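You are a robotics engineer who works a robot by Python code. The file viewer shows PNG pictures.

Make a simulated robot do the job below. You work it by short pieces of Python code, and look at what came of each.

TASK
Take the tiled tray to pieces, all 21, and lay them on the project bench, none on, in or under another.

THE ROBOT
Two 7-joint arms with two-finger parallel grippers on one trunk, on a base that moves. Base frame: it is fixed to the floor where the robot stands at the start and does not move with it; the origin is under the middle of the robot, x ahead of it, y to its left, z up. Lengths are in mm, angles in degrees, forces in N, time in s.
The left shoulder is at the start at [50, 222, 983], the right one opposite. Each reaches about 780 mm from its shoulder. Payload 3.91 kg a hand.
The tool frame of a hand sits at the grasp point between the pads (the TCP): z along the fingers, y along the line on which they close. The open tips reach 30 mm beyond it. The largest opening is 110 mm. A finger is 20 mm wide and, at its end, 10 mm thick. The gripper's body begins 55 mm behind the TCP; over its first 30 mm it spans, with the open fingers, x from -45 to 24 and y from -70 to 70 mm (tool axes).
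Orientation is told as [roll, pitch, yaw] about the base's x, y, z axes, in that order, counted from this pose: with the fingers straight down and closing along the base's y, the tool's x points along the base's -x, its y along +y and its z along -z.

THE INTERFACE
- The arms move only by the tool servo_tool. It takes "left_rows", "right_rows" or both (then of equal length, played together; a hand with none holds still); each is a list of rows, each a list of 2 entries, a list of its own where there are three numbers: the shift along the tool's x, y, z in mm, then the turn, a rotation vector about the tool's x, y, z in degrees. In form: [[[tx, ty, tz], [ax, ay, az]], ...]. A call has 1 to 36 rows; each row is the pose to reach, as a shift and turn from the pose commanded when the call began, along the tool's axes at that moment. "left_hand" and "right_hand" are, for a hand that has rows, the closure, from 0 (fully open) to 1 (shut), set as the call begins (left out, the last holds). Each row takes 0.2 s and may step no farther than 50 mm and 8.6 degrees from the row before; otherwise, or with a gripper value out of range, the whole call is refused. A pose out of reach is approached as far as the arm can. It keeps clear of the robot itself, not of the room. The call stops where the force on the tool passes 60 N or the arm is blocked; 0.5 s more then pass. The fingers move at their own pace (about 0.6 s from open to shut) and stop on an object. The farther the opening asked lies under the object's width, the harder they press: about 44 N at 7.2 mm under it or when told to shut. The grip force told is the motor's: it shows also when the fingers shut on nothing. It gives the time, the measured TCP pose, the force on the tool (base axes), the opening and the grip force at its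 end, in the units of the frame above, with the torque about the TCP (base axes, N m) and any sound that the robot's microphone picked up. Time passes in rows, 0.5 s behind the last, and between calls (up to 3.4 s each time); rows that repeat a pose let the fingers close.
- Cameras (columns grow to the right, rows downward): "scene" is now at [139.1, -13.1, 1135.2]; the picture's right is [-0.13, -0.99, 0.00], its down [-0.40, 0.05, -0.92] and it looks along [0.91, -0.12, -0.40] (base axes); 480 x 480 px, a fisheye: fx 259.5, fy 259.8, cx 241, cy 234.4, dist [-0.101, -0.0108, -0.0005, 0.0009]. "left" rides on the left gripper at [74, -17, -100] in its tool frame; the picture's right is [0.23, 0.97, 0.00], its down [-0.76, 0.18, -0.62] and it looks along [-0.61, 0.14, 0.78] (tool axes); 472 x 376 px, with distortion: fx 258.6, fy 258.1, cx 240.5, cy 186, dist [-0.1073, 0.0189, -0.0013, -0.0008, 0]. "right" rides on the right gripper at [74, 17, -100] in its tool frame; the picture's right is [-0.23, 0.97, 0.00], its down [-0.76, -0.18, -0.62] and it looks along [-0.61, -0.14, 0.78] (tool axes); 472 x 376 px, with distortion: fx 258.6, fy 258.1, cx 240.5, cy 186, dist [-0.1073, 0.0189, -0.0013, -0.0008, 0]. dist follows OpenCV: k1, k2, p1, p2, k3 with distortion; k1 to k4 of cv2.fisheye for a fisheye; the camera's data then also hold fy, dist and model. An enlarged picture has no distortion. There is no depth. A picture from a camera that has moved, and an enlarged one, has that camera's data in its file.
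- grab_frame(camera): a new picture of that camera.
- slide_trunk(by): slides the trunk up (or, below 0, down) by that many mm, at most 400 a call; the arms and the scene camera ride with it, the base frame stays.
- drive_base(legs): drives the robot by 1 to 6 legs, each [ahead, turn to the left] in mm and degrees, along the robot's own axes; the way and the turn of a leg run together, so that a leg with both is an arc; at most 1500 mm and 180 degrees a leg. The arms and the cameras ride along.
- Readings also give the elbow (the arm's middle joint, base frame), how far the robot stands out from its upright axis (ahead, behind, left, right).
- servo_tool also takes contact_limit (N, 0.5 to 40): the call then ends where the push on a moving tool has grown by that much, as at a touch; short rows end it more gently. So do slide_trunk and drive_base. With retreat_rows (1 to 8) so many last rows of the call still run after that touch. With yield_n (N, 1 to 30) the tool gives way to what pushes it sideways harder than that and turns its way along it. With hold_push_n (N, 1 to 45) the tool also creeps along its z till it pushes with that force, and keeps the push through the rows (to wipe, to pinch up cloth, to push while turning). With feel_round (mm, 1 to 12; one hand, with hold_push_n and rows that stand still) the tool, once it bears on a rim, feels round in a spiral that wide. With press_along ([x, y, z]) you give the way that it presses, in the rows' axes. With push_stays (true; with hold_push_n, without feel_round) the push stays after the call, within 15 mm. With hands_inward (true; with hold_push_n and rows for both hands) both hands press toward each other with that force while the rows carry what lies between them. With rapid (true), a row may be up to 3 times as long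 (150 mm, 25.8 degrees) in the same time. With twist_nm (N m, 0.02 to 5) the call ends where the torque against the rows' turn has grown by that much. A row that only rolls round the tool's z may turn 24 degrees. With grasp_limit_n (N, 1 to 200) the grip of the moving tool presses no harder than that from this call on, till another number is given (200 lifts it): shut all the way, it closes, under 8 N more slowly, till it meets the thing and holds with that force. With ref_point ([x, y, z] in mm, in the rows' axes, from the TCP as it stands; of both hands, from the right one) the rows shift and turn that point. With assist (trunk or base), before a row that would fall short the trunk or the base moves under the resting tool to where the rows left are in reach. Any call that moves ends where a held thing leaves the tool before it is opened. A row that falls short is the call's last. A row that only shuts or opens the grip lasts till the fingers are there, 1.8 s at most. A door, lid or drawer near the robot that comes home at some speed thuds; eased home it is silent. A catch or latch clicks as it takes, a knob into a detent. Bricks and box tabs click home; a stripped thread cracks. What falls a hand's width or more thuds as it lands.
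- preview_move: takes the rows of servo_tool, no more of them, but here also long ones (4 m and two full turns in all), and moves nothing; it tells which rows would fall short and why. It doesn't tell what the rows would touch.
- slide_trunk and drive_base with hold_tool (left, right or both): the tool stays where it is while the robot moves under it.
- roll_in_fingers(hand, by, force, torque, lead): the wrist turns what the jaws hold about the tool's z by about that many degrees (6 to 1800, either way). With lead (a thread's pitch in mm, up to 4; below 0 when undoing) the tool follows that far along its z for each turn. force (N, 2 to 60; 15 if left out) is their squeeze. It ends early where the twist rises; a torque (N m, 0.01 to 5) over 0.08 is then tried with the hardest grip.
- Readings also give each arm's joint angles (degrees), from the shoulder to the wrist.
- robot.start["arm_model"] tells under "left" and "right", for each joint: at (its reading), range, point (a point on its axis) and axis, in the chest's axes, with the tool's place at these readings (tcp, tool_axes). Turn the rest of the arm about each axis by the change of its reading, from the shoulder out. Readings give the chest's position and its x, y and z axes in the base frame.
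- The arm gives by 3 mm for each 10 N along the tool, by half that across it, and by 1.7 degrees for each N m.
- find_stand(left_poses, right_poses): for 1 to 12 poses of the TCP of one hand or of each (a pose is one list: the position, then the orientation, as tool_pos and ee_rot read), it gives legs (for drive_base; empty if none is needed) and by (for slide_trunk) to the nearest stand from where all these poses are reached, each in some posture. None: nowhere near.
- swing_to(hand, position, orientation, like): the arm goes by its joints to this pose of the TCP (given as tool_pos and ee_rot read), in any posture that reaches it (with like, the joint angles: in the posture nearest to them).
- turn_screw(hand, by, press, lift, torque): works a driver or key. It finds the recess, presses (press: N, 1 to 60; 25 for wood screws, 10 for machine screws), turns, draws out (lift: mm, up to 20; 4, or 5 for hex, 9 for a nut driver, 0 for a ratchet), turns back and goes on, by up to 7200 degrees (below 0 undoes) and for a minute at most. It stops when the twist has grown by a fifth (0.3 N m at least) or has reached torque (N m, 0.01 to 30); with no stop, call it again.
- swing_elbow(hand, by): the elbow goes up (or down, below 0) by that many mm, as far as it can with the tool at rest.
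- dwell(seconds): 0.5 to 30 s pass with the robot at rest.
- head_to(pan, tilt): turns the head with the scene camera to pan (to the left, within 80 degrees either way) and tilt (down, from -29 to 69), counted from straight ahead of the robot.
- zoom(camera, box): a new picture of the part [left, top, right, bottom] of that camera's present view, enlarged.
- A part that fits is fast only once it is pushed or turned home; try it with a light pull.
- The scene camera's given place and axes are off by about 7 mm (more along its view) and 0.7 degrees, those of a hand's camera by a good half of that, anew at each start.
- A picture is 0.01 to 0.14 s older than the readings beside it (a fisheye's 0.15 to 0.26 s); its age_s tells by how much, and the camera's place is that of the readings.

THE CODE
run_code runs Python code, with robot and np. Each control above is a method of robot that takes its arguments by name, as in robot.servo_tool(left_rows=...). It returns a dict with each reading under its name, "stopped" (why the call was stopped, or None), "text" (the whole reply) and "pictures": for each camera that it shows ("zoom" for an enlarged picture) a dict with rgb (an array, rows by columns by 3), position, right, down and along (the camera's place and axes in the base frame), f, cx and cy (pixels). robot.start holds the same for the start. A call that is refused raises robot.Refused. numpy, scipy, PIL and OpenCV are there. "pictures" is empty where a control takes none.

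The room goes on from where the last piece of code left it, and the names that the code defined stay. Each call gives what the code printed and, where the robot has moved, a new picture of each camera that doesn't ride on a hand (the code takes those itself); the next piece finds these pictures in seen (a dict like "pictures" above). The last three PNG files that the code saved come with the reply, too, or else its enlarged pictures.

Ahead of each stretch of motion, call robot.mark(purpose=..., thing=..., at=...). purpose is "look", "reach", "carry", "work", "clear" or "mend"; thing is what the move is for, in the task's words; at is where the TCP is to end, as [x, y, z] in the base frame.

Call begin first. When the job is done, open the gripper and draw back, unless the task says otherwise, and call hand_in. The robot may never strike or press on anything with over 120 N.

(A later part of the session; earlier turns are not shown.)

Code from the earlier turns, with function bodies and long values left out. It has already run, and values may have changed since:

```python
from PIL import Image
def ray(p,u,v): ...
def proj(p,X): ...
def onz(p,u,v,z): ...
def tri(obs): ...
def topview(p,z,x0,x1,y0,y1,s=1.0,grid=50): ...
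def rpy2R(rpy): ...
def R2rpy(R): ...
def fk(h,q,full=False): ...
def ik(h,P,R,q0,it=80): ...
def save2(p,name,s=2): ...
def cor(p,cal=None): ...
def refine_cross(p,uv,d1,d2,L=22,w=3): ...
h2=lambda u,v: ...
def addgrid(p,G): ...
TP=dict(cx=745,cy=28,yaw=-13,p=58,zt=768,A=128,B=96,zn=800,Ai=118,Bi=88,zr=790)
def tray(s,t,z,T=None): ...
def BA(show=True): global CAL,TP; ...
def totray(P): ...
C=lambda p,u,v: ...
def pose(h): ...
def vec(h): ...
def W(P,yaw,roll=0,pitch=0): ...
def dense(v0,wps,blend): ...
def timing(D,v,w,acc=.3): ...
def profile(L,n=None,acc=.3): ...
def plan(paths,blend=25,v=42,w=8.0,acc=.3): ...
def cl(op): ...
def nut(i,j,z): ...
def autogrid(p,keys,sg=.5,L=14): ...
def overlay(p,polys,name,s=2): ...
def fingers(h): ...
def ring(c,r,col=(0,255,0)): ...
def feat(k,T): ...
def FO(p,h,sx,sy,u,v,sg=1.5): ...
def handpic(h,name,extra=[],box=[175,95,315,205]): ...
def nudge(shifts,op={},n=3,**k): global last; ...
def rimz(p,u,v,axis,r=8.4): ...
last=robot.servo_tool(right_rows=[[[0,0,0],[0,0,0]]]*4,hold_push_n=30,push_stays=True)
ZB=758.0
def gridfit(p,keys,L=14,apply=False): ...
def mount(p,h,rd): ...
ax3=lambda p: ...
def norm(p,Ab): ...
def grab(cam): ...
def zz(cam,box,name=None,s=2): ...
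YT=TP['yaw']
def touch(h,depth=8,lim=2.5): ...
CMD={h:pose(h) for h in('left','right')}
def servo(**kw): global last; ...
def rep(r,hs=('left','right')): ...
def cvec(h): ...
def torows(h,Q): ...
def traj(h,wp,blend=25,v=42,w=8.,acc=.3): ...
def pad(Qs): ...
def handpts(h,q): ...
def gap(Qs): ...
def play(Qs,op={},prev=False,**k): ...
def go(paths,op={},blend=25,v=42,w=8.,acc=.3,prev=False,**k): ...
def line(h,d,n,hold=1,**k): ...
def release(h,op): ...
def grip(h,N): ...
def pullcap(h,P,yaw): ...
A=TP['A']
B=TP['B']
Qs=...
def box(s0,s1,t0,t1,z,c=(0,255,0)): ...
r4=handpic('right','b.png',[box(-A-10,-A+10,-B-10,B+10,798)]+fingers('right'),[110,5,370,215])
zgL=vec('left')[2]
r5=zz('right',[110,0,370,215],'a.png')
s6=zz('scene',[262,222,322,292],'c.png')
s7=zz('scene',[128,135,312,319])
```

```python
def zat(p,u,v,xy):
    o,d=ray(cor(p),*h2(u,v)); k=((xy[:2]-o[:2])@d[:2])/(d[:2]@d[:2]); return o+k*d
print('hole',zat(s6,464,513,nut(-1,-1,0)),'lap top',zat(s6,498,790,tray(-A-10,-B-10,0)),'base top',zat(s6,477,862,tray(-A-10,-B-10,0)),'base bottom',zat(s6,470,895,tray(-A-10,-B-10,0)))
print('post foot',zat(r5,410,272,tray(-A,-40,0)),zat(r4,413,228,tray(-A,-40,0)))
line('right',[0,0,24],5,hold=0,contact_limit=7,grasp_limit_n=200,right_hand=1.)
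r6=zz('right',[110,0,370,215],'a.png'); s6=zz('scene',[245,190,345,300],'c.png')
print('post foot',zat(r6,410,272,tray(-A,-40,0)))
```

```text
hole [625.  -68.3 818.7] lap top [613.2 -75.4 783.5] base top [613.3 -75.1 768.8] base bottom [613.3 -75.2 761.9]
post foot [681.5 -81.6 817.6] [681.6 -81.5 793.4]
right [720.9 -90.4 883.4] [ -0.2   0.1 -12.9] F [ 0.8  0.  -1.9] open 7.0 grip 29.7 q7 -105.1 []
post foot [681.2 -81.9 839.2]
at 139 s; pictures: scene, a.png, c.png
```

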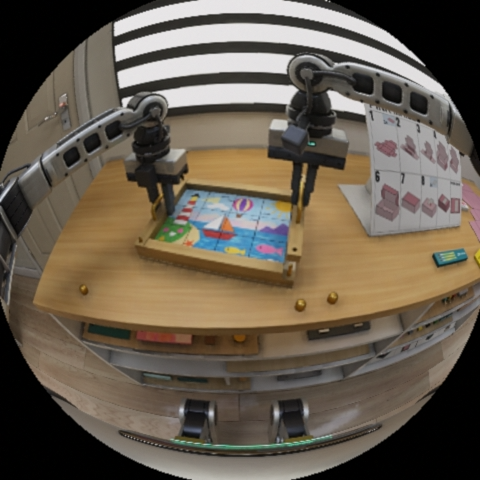

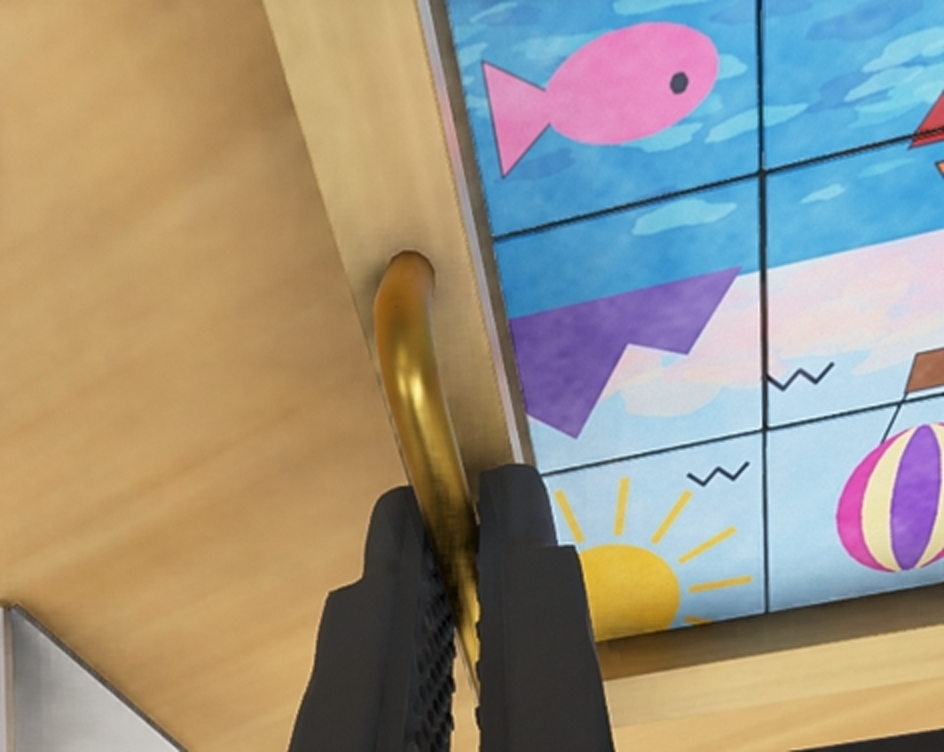

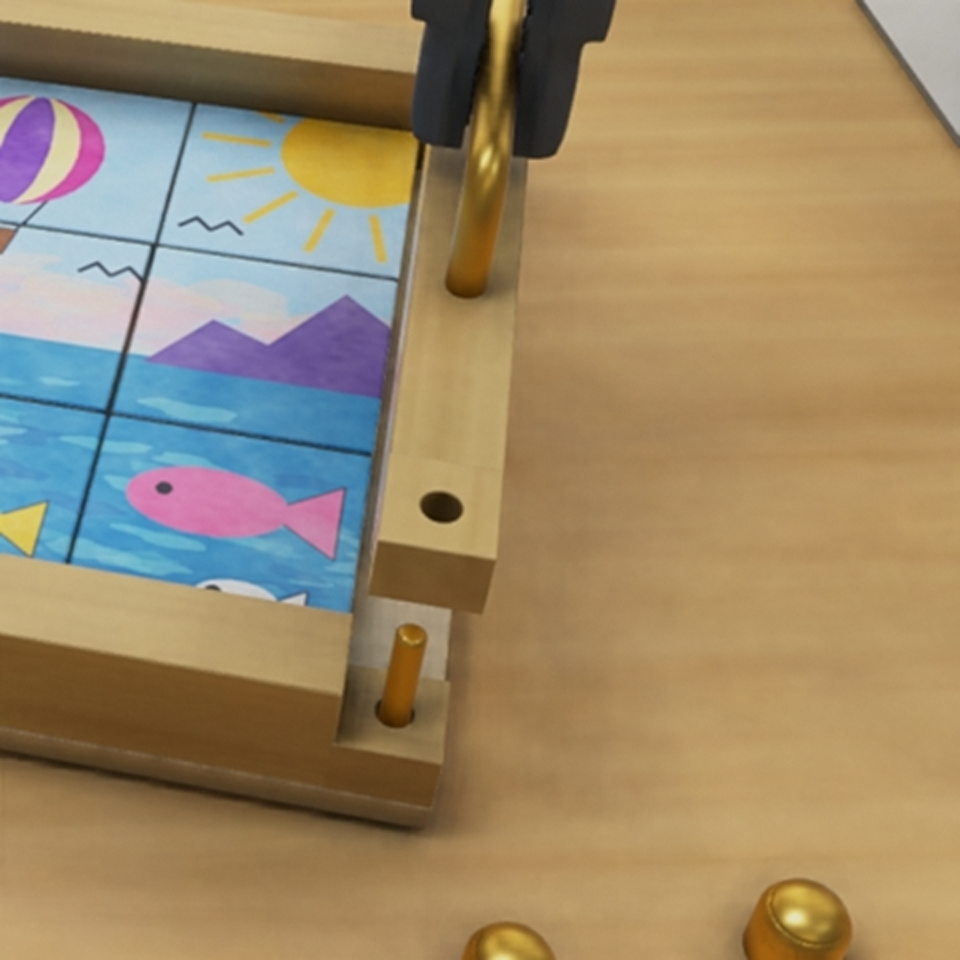

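```python
P=tray(-187,35,832.5)
robot.mark(purpose='carry',thing='right short rail',at=[P[0],P[1],829])
go({'right':[W([P[0],P[1],884],YT),W(P,YT)]},blend=25,v=28)
assert 5<last['right_opening']<9
print(touch('right',9))
r6=zz('right',[110,0,370,215],'a.png'); s6=zz('scene',[245,170,375,300],'c.png')
```

```text
right [ 741.5 -156.7  832.6] [ -0.2   0.2 -13. ] F [ 0.3  0.5 -0.7] open 7.0 grip 29.0 q7 -113.2 []
right [ 741.9 -154.2  827.8] [ -0.2   0.1 -12.9] F [0.7 0.1 0.9] open 7.0 grip 28.7 q7 -113.2 ['stopped in row 4 (right hand): the force on the tool changed by as much as was asked; the ']
stopped in row 4 (right hand): the force on the tool changed by as much as was asked; the commanded pose now lies on the row's line, as far along as the tool got
at 142 s; pictures: scene, a.png, c.png
```

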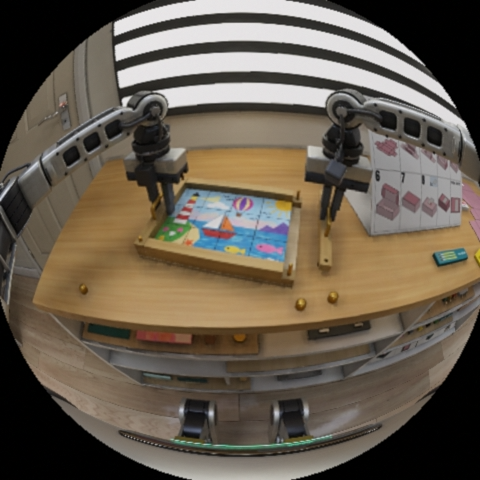

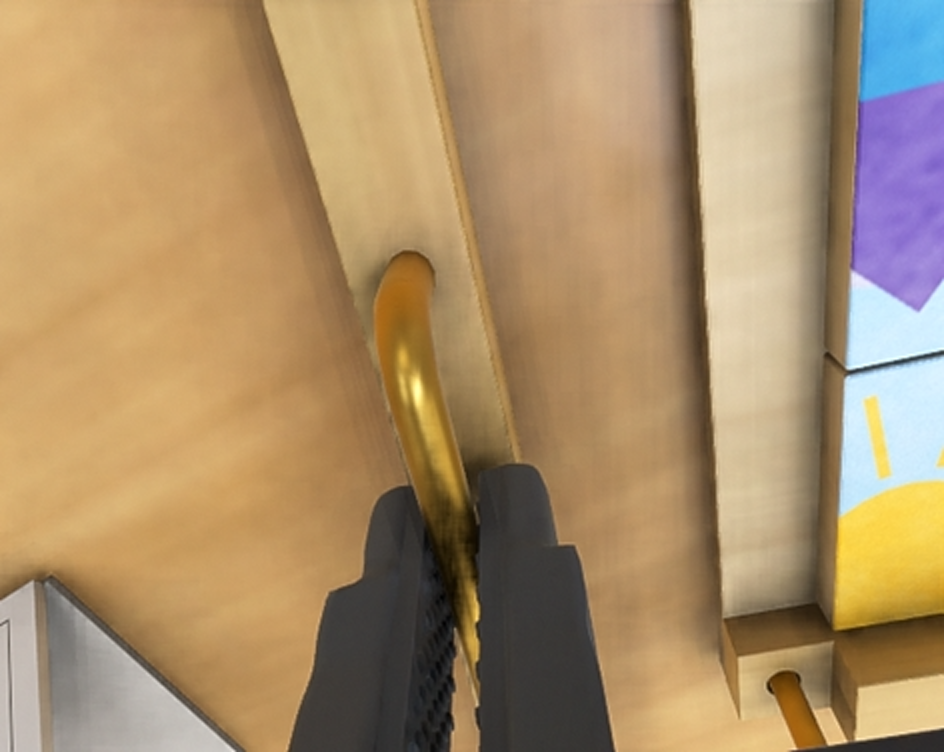

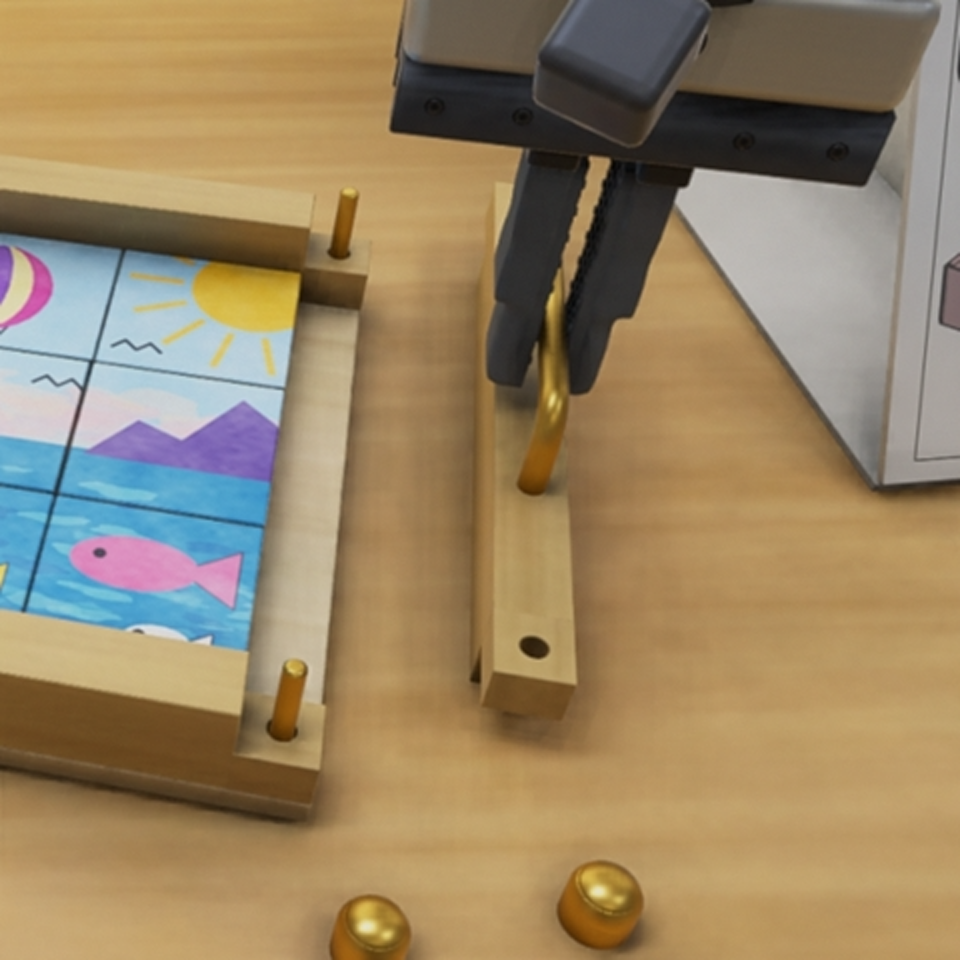

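```python
robot.mark(purpose='clear',thing='right short rail',at=[742,-155,880])
release('right',30)
robot.mark(purpose='carry',thing='left short rail',at=[730,365,806])
line('left',[0,0,9],3,hold=0,contact_limit=7,grasp_limit_n=200,left_hand=1.)
print(last['left_wrist_torque'])
l6=zz('left',[110,0,370,215],'a.png'); s6=zz('scene',[115,165,215,265],'c.png')
```

```text
right [ 741.9 -154.2  827.9] [ -0.2   0.1 -12.9] F [-1.1  0.2 -0.1] open 30.0 grip 0.2 q7 -113.2 []
left [776.9 159.5 825.1] [  0.1  -0.3 167.2] F [ 0.  -0.2 -1.2] open 19.3 grip 44.0 q7 36.3 []
[-0.02, 0.02, -0.05]
at 144 s; pictures: scene, a.png, c.png
```

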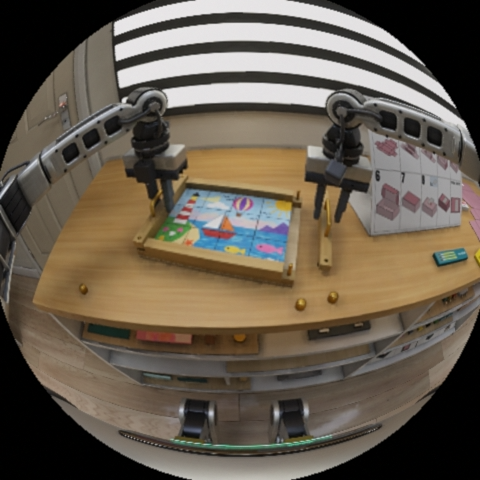

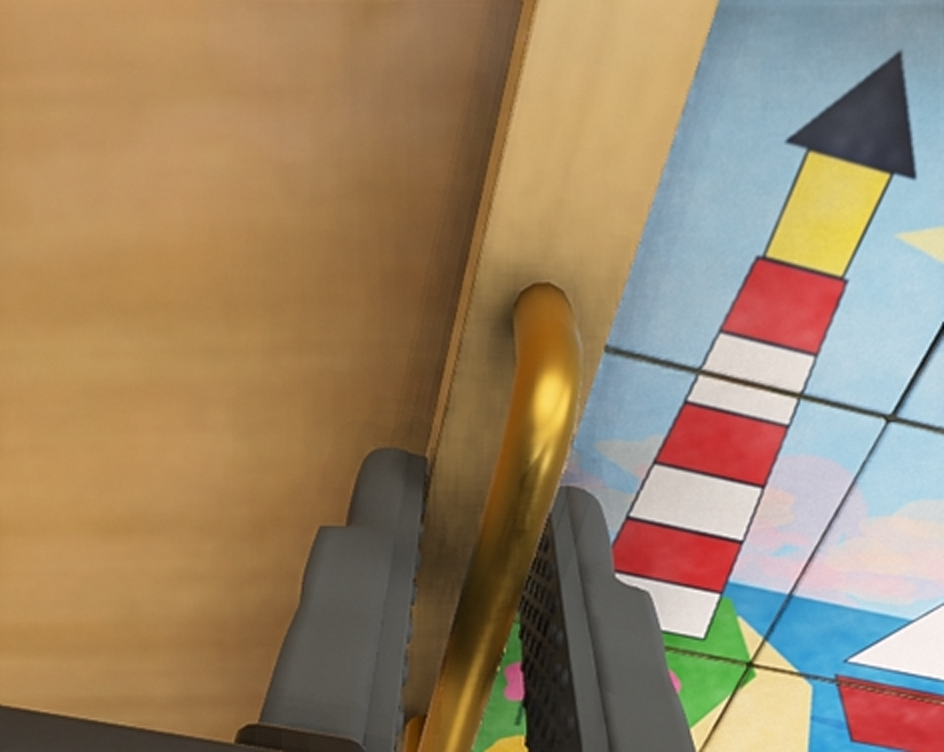

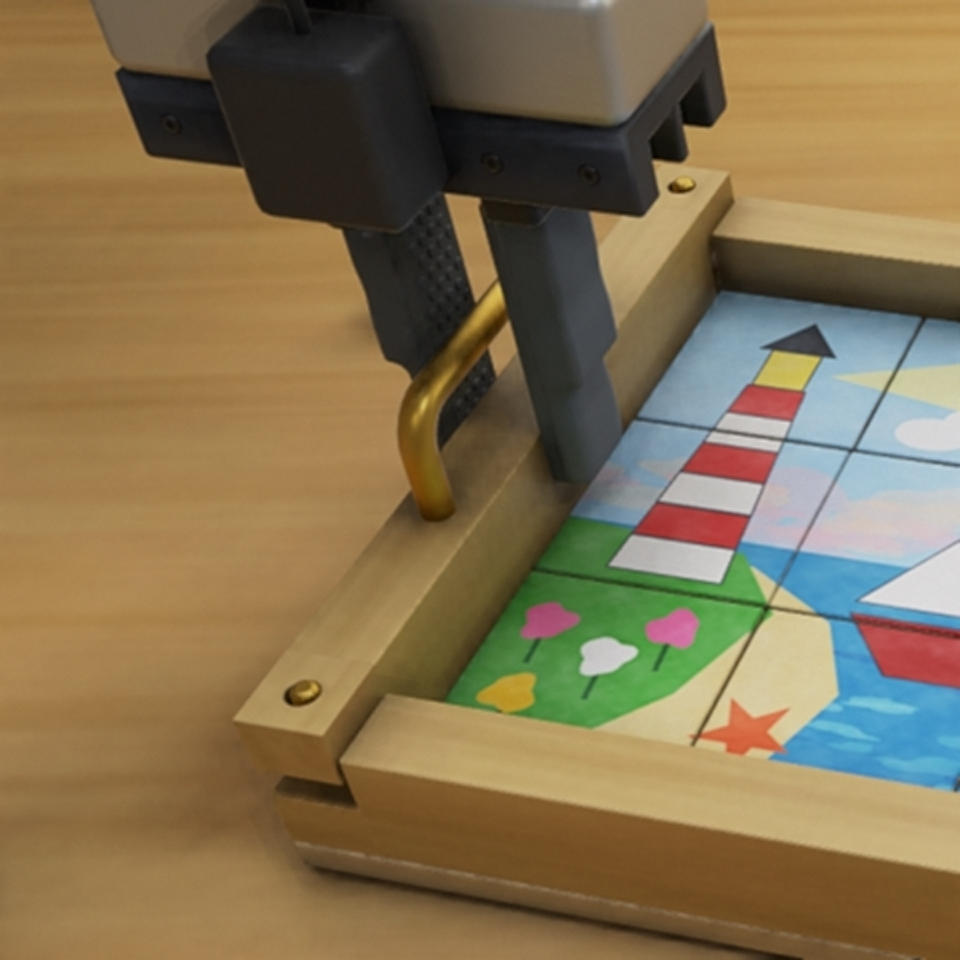

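```python
line('left',[0,0,27],6,hold=0,contact_limit=7)
assert not last['stopped'] and last['left_opening']>18 and last['left_ft_force'][2]>-3
go({'left':[W([774,185,860],168),W([730,365,855],180),W([730,365,zgL-10.5+3],180)]},blend=[12,30],v=36)
assert last['left_opening']>18
print(touch('left',9))
l6=zz('left',[60,0,420,215],'a.png'); S3=grab('scene')
Image.fromarray(topview(cor(S3),ZB,500,1000,-500,500,1,50)).save('b.png')
```

```text
left [777.4 160.  852.8] [  0.2  -0.3 167.2] F [ 0.  -0.1 -2. ] open 19.2 grip 43.6 q7 36.2 []
left [730.7 364.  808.3] [   0.1   -0.2 -179.9] F [-0.7  0.4 -0.3] open 19.2 grip 43.8 q7 27.2 []
left [731.4 363.8 806.5] [   0.1   -0.2 -179.9] F [-0.8 -0.4 -0.9] open 19.2 grip 44.3 q7 27.2 ['stopped in row 3 (left hand): the force on the tool changed by as much as was asked; the c']
stopped in row 3 (left hand): the force on the tool changed by as much as was asked; the commanded pose now lies on the row's line, as far along as the tool got
at 149 s; pictures: scene, a.png, b.png
```

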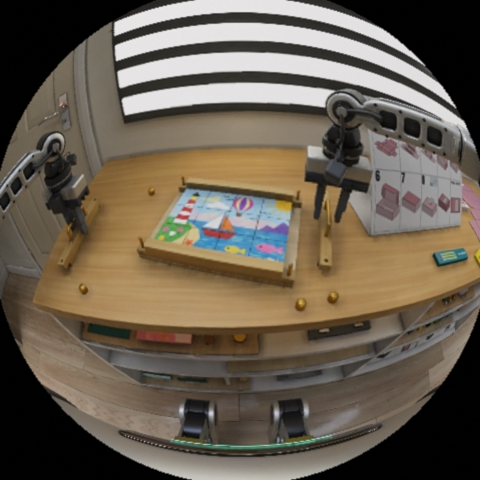

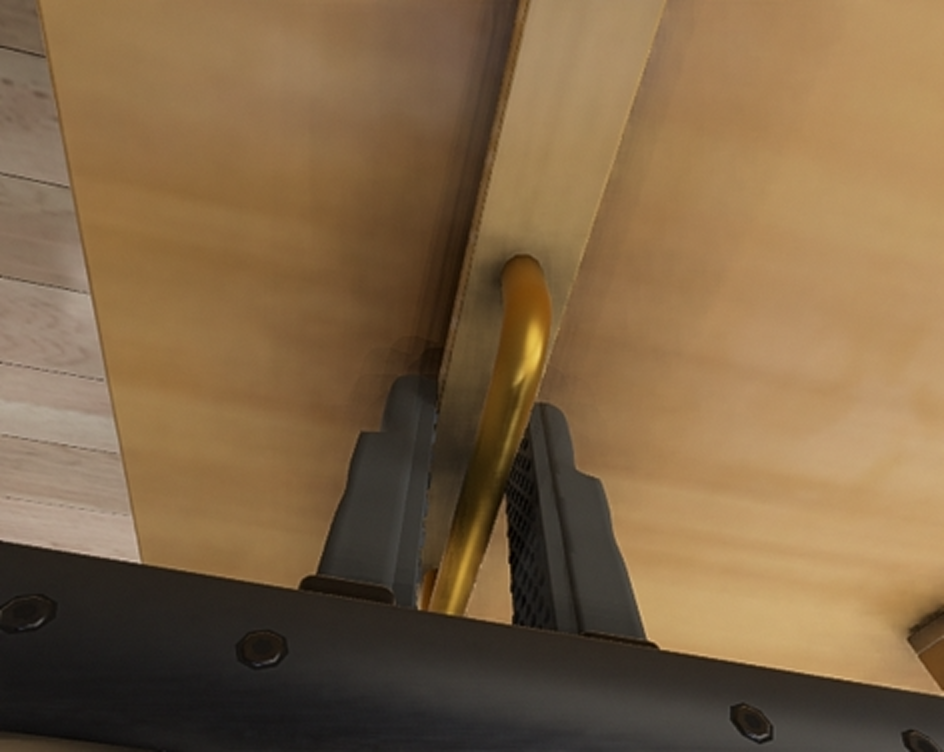

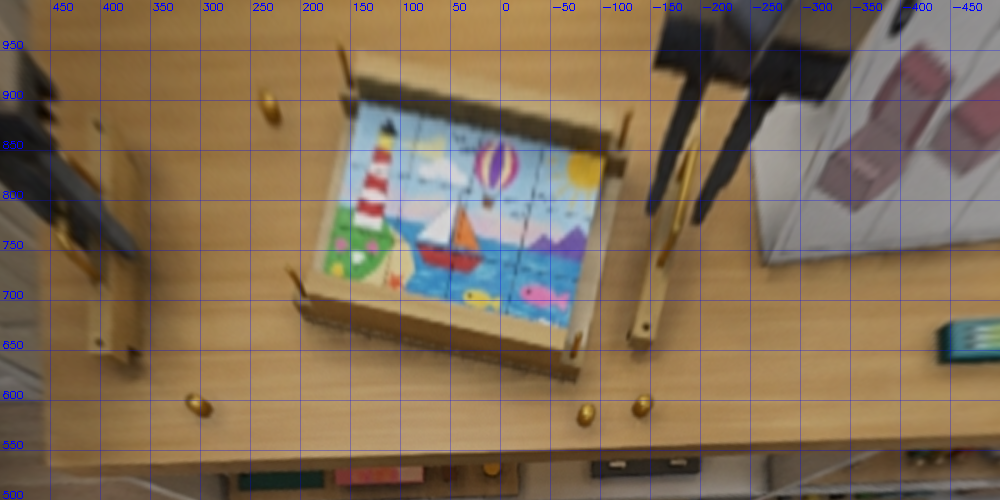

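```python
print('left edge',onz(cor(l6),*h2(41,10),ZB),onz(cor(l6),*h2(141,555),ZB))
robot.mark(purpose='clear',thing='left short rail',at=[731,364,860])
release('left',32)
YR=YT-90
P=vec('right')[:3]
Qs={'right':traj('right',[W([P[0],P[1],866],YT),W(tray(-133,0,862),YR+18),W(tray(-133,0,835),YR),W(tray(-133,0,803.5),YR)],[12,18,10])}
play(Qs,prev=True)
robot.mark(purpose='reach',thing='middle row of tiles',at=tray(-133,0,803.5).tolist())
play(Qs,op={'right':24})
p_=TP['p']
r6=handpic('right','a.png',[box(-2*p_,-p_,-p_/2,p_/2,TP['zt'])]+fingers('right'),[110,5,370,215])
s6=zz('scene',[235,170,345,290],'c.png')
```

```text
left edge [789.6 460.7 758. ] [650.9 456.3 758. ]
left [731.3 363.9 806.2] [   0.1   -0.2 -179.9] F [0.9 0.2 0.2] open 32.4 grip 0.1 q7 27.2 []
15 every row is in reach gap [370. 368. 360. 343. 327. 314. 302. 293. 286. 282. 281. 282. 282. 282. 282.]
right [721.2 -95.9 803.9] [   0.    -0.2 -102.8] F [ 0.2 -0.4  0.7] open 24.2 grip 0.0 q7 -15.2 []
at 153 s; pictures: scene, a.png, c.png
```

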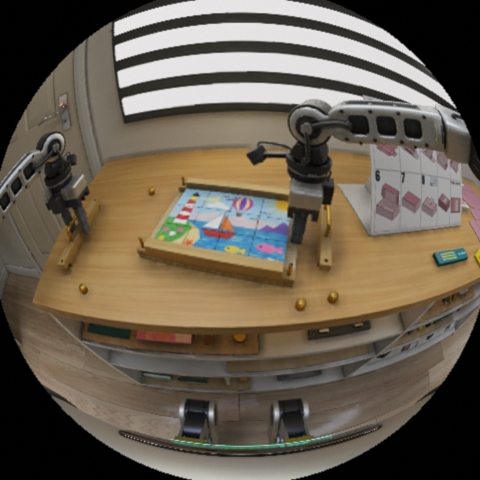

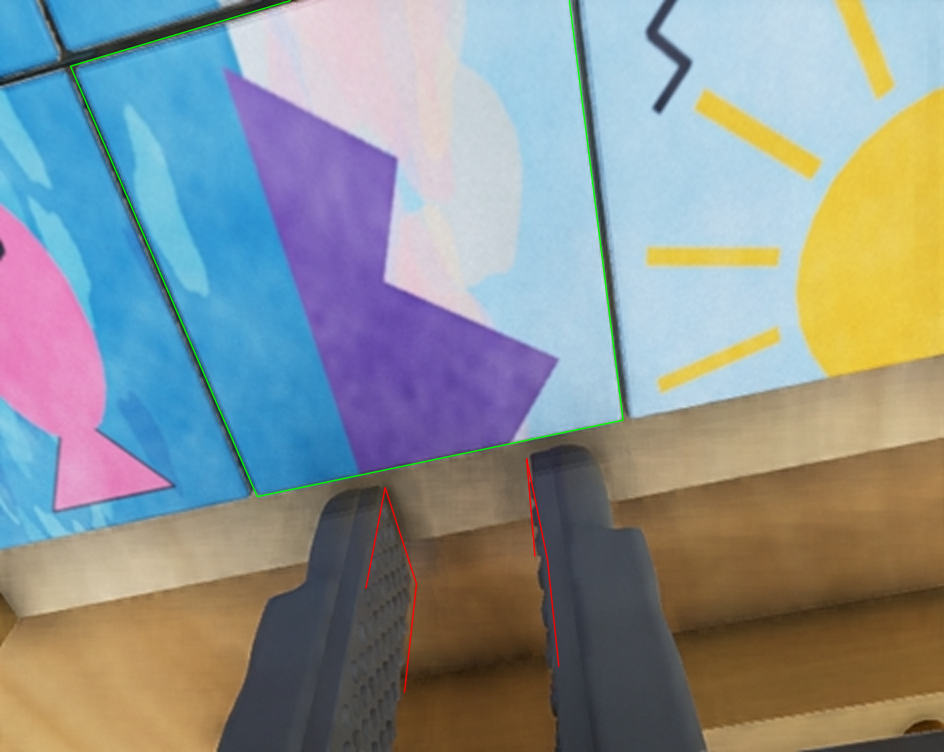

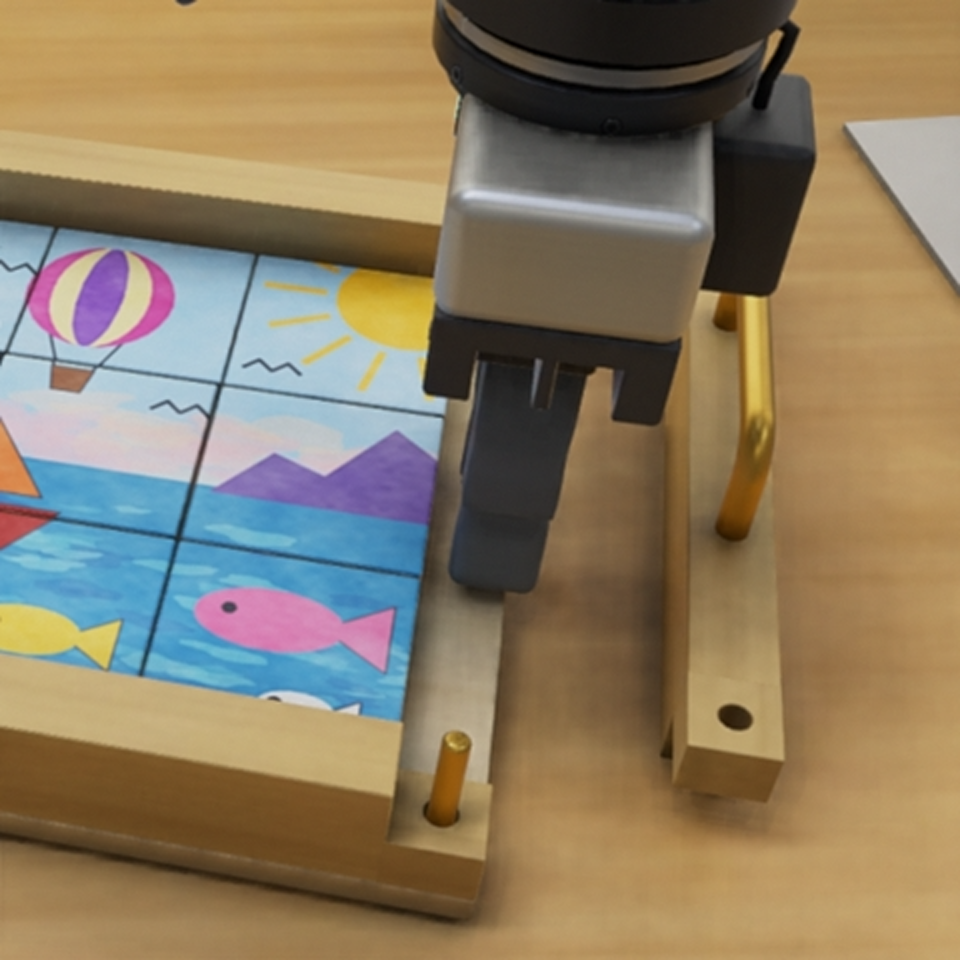

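```python
robot.mark(purpose='work',thing='middle row of tiles',at=tray(-96.5,0,803.5).tolist())
go({'right':[W(tray(-96.5,0,803.5),YR)]},v=4.5,acc=.5,contact_limit=6)
print(totray(vec('right')[:3]))
R7=grab('right'); save2(R7,'a.png')
s6=zz('scene',[128,135,312,319],'c.png')
```

```text
right [728.1 -60.4 803.3] [   0.    -0.2 -102.8] F [-0.2 -1.3 -0.1] open 24.2 grip 0.1 q7 -14.0 []
[-97.3   0.3 803.3]
at 155 s; pictures: scene, a.png, c.png
```

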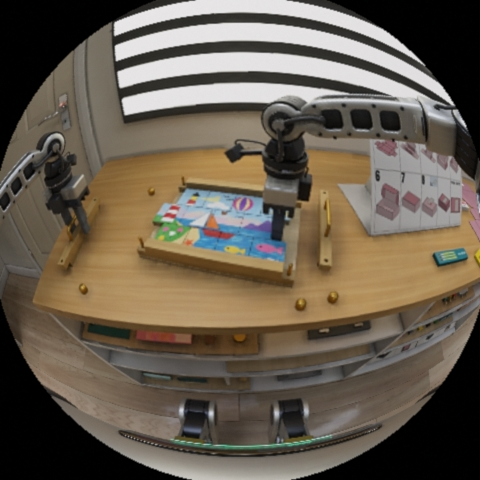

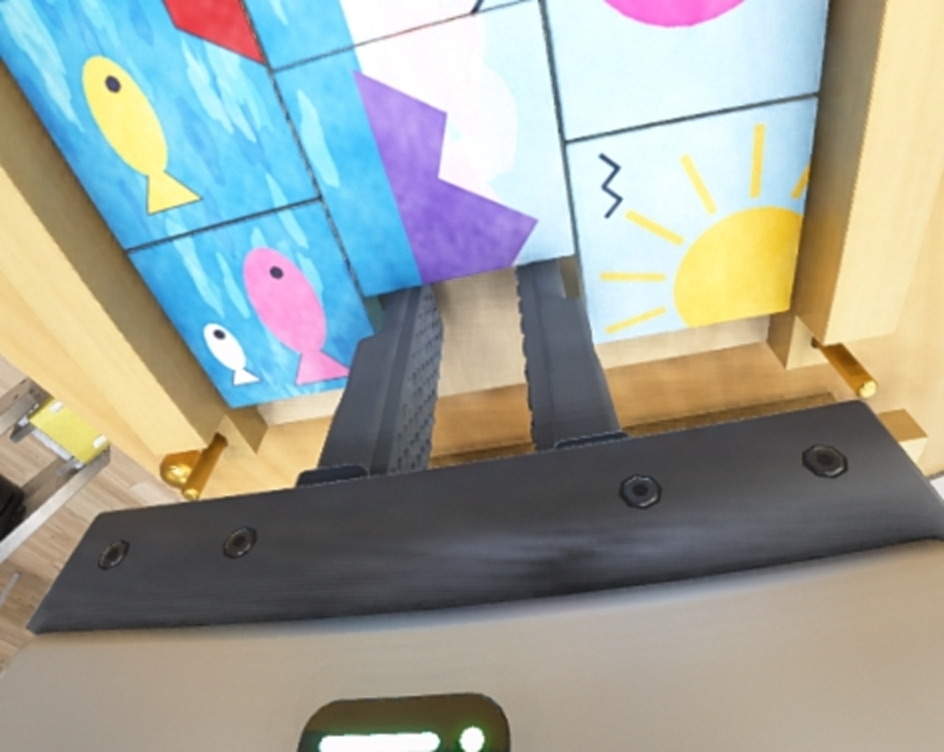

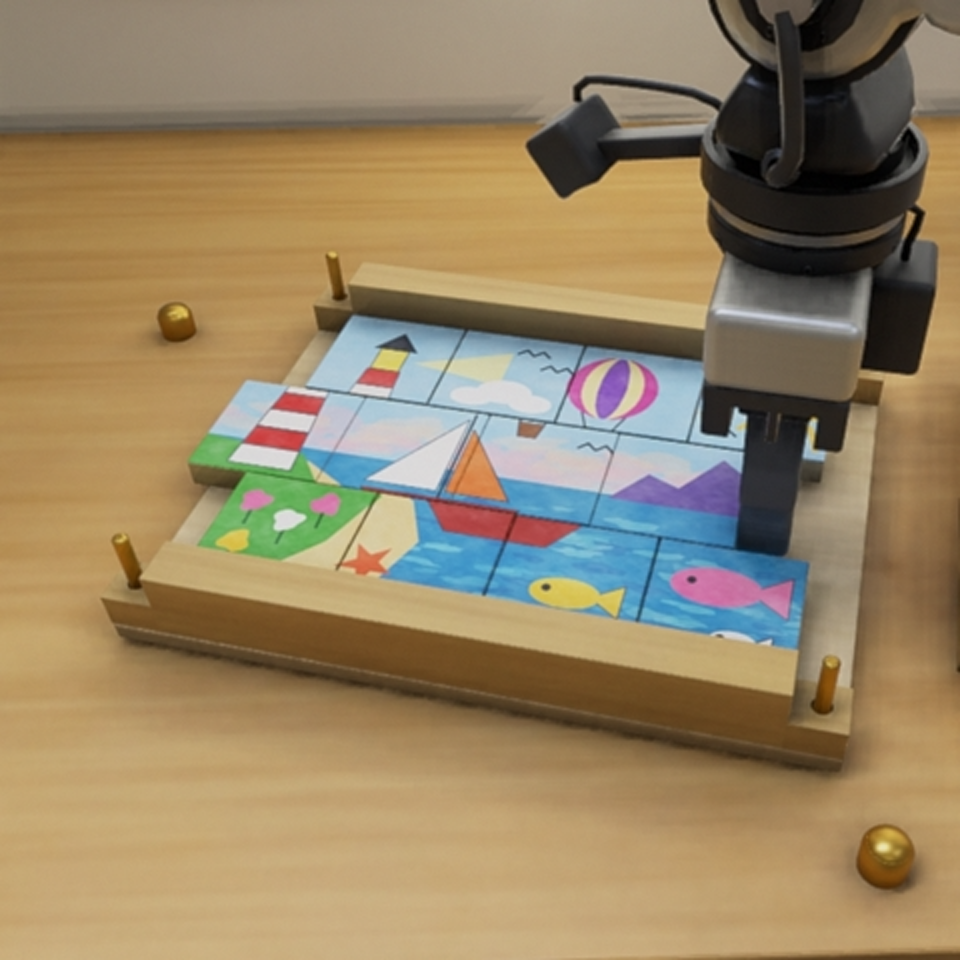

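```python
robot.mark(purpose='reach',thing='near long rail',at=tray(0,-B,817).tolist())
Qs={'right':traj('right',[W(tray(-101,0,856),YR),W(tray(0,-B,858),YR),W(tray(0,-B,838),YR)],[25,15])}
play(Qs)
r6=handpic('right','a.png',[box(-A+10,A-10,-B-10,-B+10,798)]+fingers('right'),[110,5,370,215])
go({'right':[W([582,100,866],-90),W([582,100,806],-90)]},prev=True)
```

```text
right [654.  56. 838.] [   0.1    0.1 -102.9] F [ 0.   0.4 -0.5] open 24.2 grip 0.1 q7 2.3 []
6 every row is in reach gap [129. 120. 107. 106. 106. 106.]
at 157 s; pictures: scene, a.png
```

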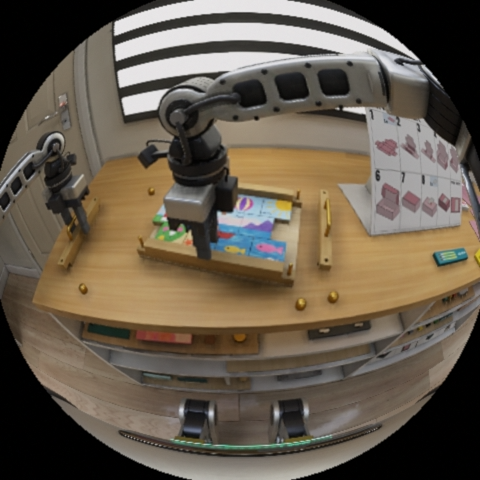

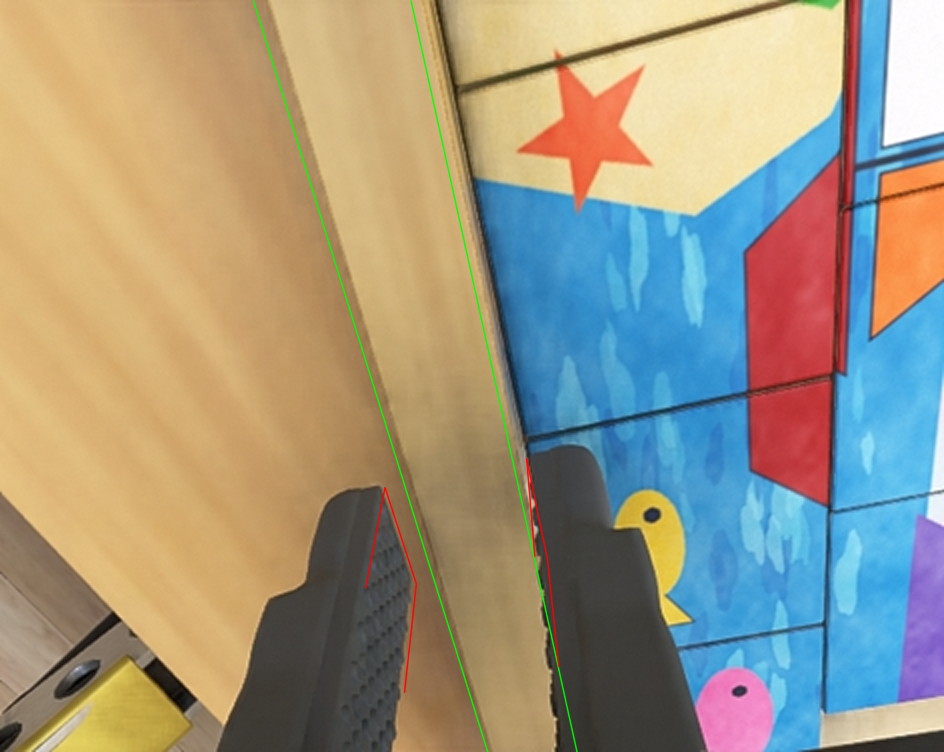

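```python
go({'right':[W(tray(0,-B+1.2,816.5),YR)]},op={'right':36},v=10)
assert abs(last['right_ft_force'][2])<3
grip('right',200); zg=vec('right')[2]; assert 18<last['right_opening']<21
robot.mark(purpose='carry',thing='near long rail',at=[582,100,zg-11])
line('right',[0,0,47],10,hold=0,contact_limit=5)
print(last['right_wrist_torque'])
r6=zz('right',[110,0,370,215],'a.png'); s6=zz('scene',[118,135,312,329],'c.png')
```

```text
right [653.5  55.4 817.4] [   0.1    0.1 -102.9] F [ 0.7  0.4 -0.6] open 36.2 grip 0.0 q7 2.9 []
right [653.4  55.3 817.3] [   0.1    0.1 -102.8] F [-0.1  0.1 -0.3] open 19.2 grip 43.7 q7 2.9 []
right [655.7  55.5 863.5] [   0.1    0.1 -102.8] F [-0.7 -0.2 -1.2] open 19.2 grip 44.2 q7 1.1 []
[0.0, 0.0, -0.02]
at 162 s; pictures: scene, a.png, c.png
```

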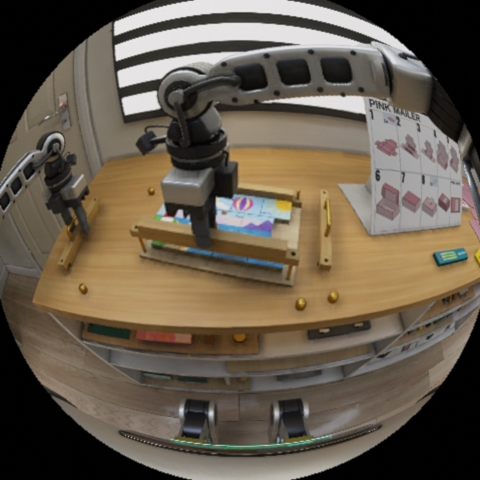

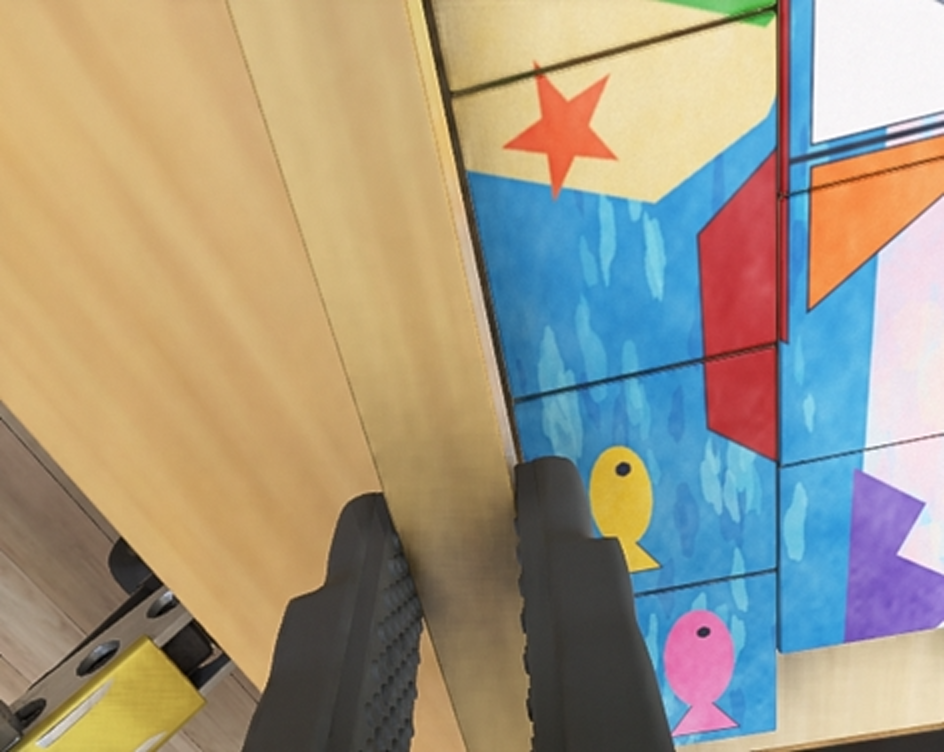

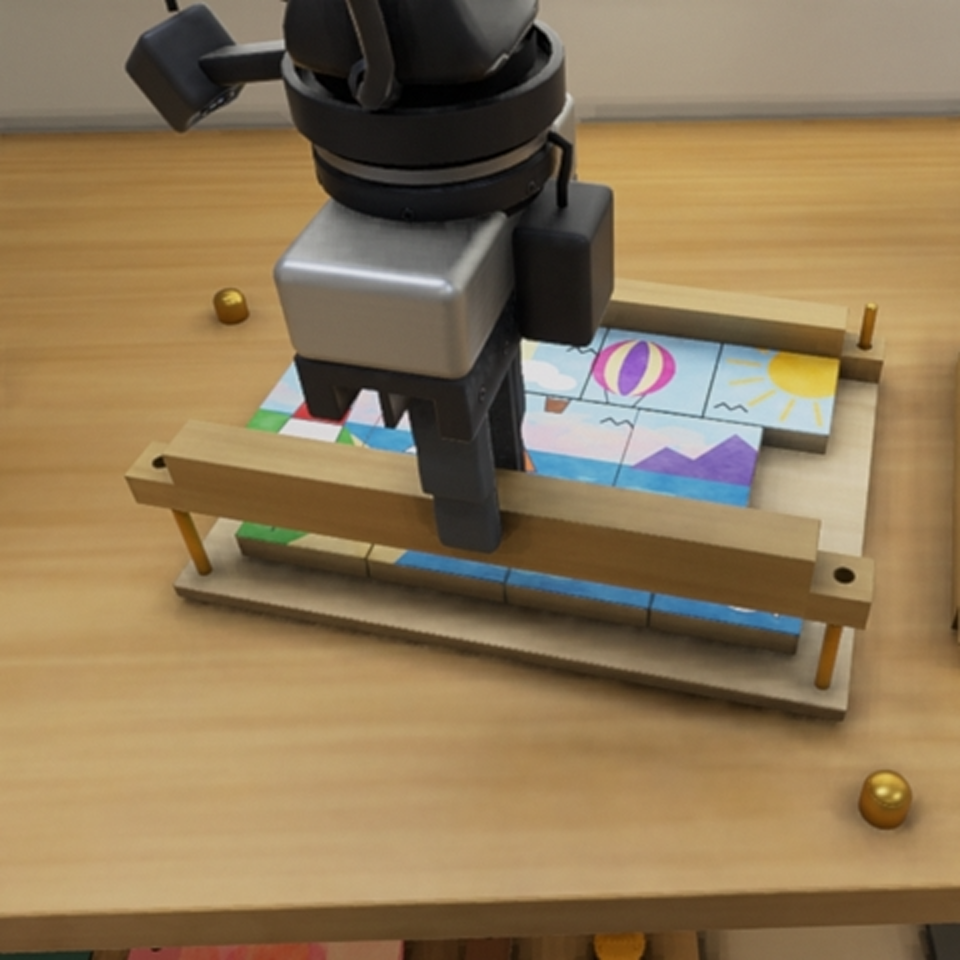

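```python
go({'right':[W([640,62,870],YR+2),W([583,100,862],-90),W([583,100,zg-10.8+3],-90)]},blend=[8,25],v=30)
assert last['right_opening']>18
print(touch('right',9))
r6=zz('right',[60,0,420,215],'a.png'); s6=zz('scene',[80,150,340,350],'c.png')
```

```text
right [582.2  99.8 810.2] [ -0.1   0.  -90. ] F [ 0.9 -0.3 -1.6] open 19.2 grip 44.2 q7 3.8 []
right [583.4  99.6 809.8] [ -0.1   0.2 -90.1] F [-0.6 -0.4  0.3] open 19.2 grip 43.9 q7 3.8 ['stopped in row 3 (right hand): the force on the tool changed by as much as was asked; the ']
stopped in row 3 (right hand): the force on the tool changed by as much as was asked; the commanded pose now lies on the row's line, as far along as the tool got
at 164 s; pictures: scene, a.png, c.png
```

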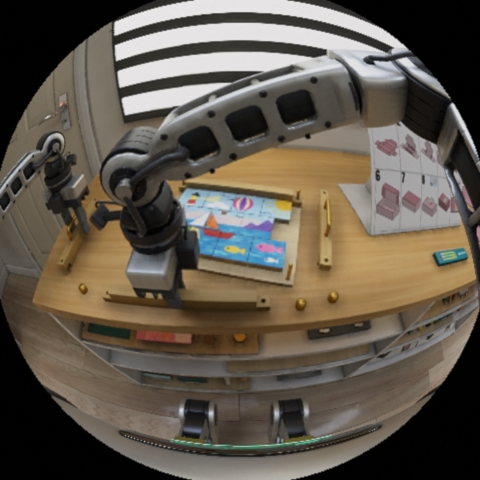

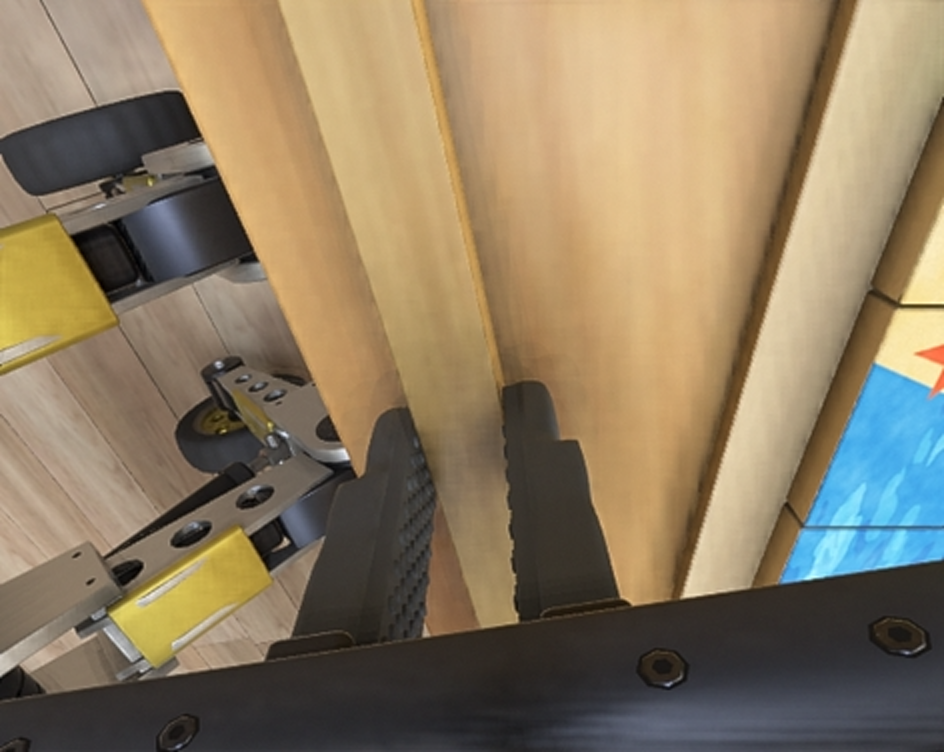

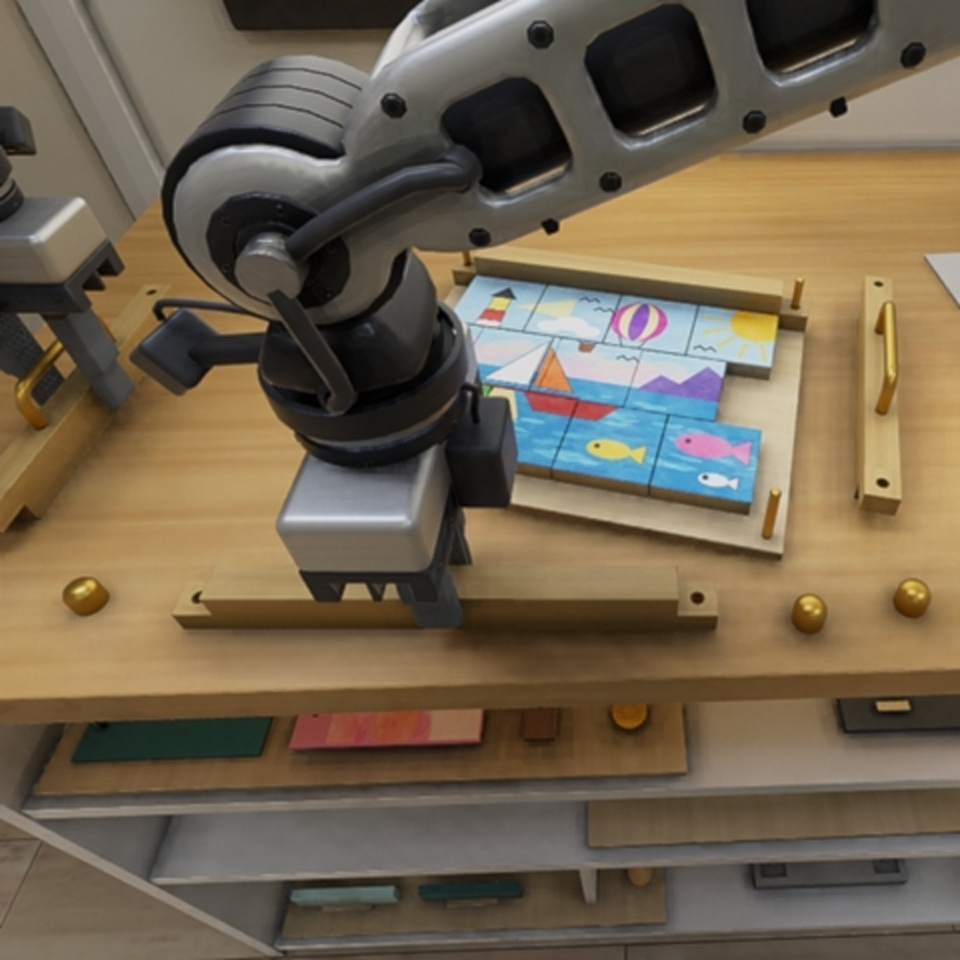

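```python
robot.mark(purpose='clear',thing='near long rail',at=[583,100,860])
release('right',69)
p_=TP['p']
robot.mark(purpose='reach',thing='near right tile',at=tray(-105,-p_,802.5).tolist())
P=vec('right')[:3]
go({'right':[W([P[0],P[1],862],-90),W(tray(-105,-p_,862),YR),W(tray(-105,-p_,822),YR)]},blend=[25,25])
r6=handpic('right','a.png',[box(-2*p_,-p_,-1.5*p_,-p_/2,TP['zt'])]+fingers('right'),[90,0,390,225])
```

```text
right [583.3  99.2 809.8] [  0.   -0.2 -90.1] F [-0.7  0.2 -0.1] open 69.0 grip 0.0 q7 3.7 []
right [670.  -54.7 820.4] [  -0.2    0.  -102.6] F [0.3 0.6 0.7] open 69.0 grip 0.1 q7 -4.1 []
at 167 s; pictures: scene, a.png
```

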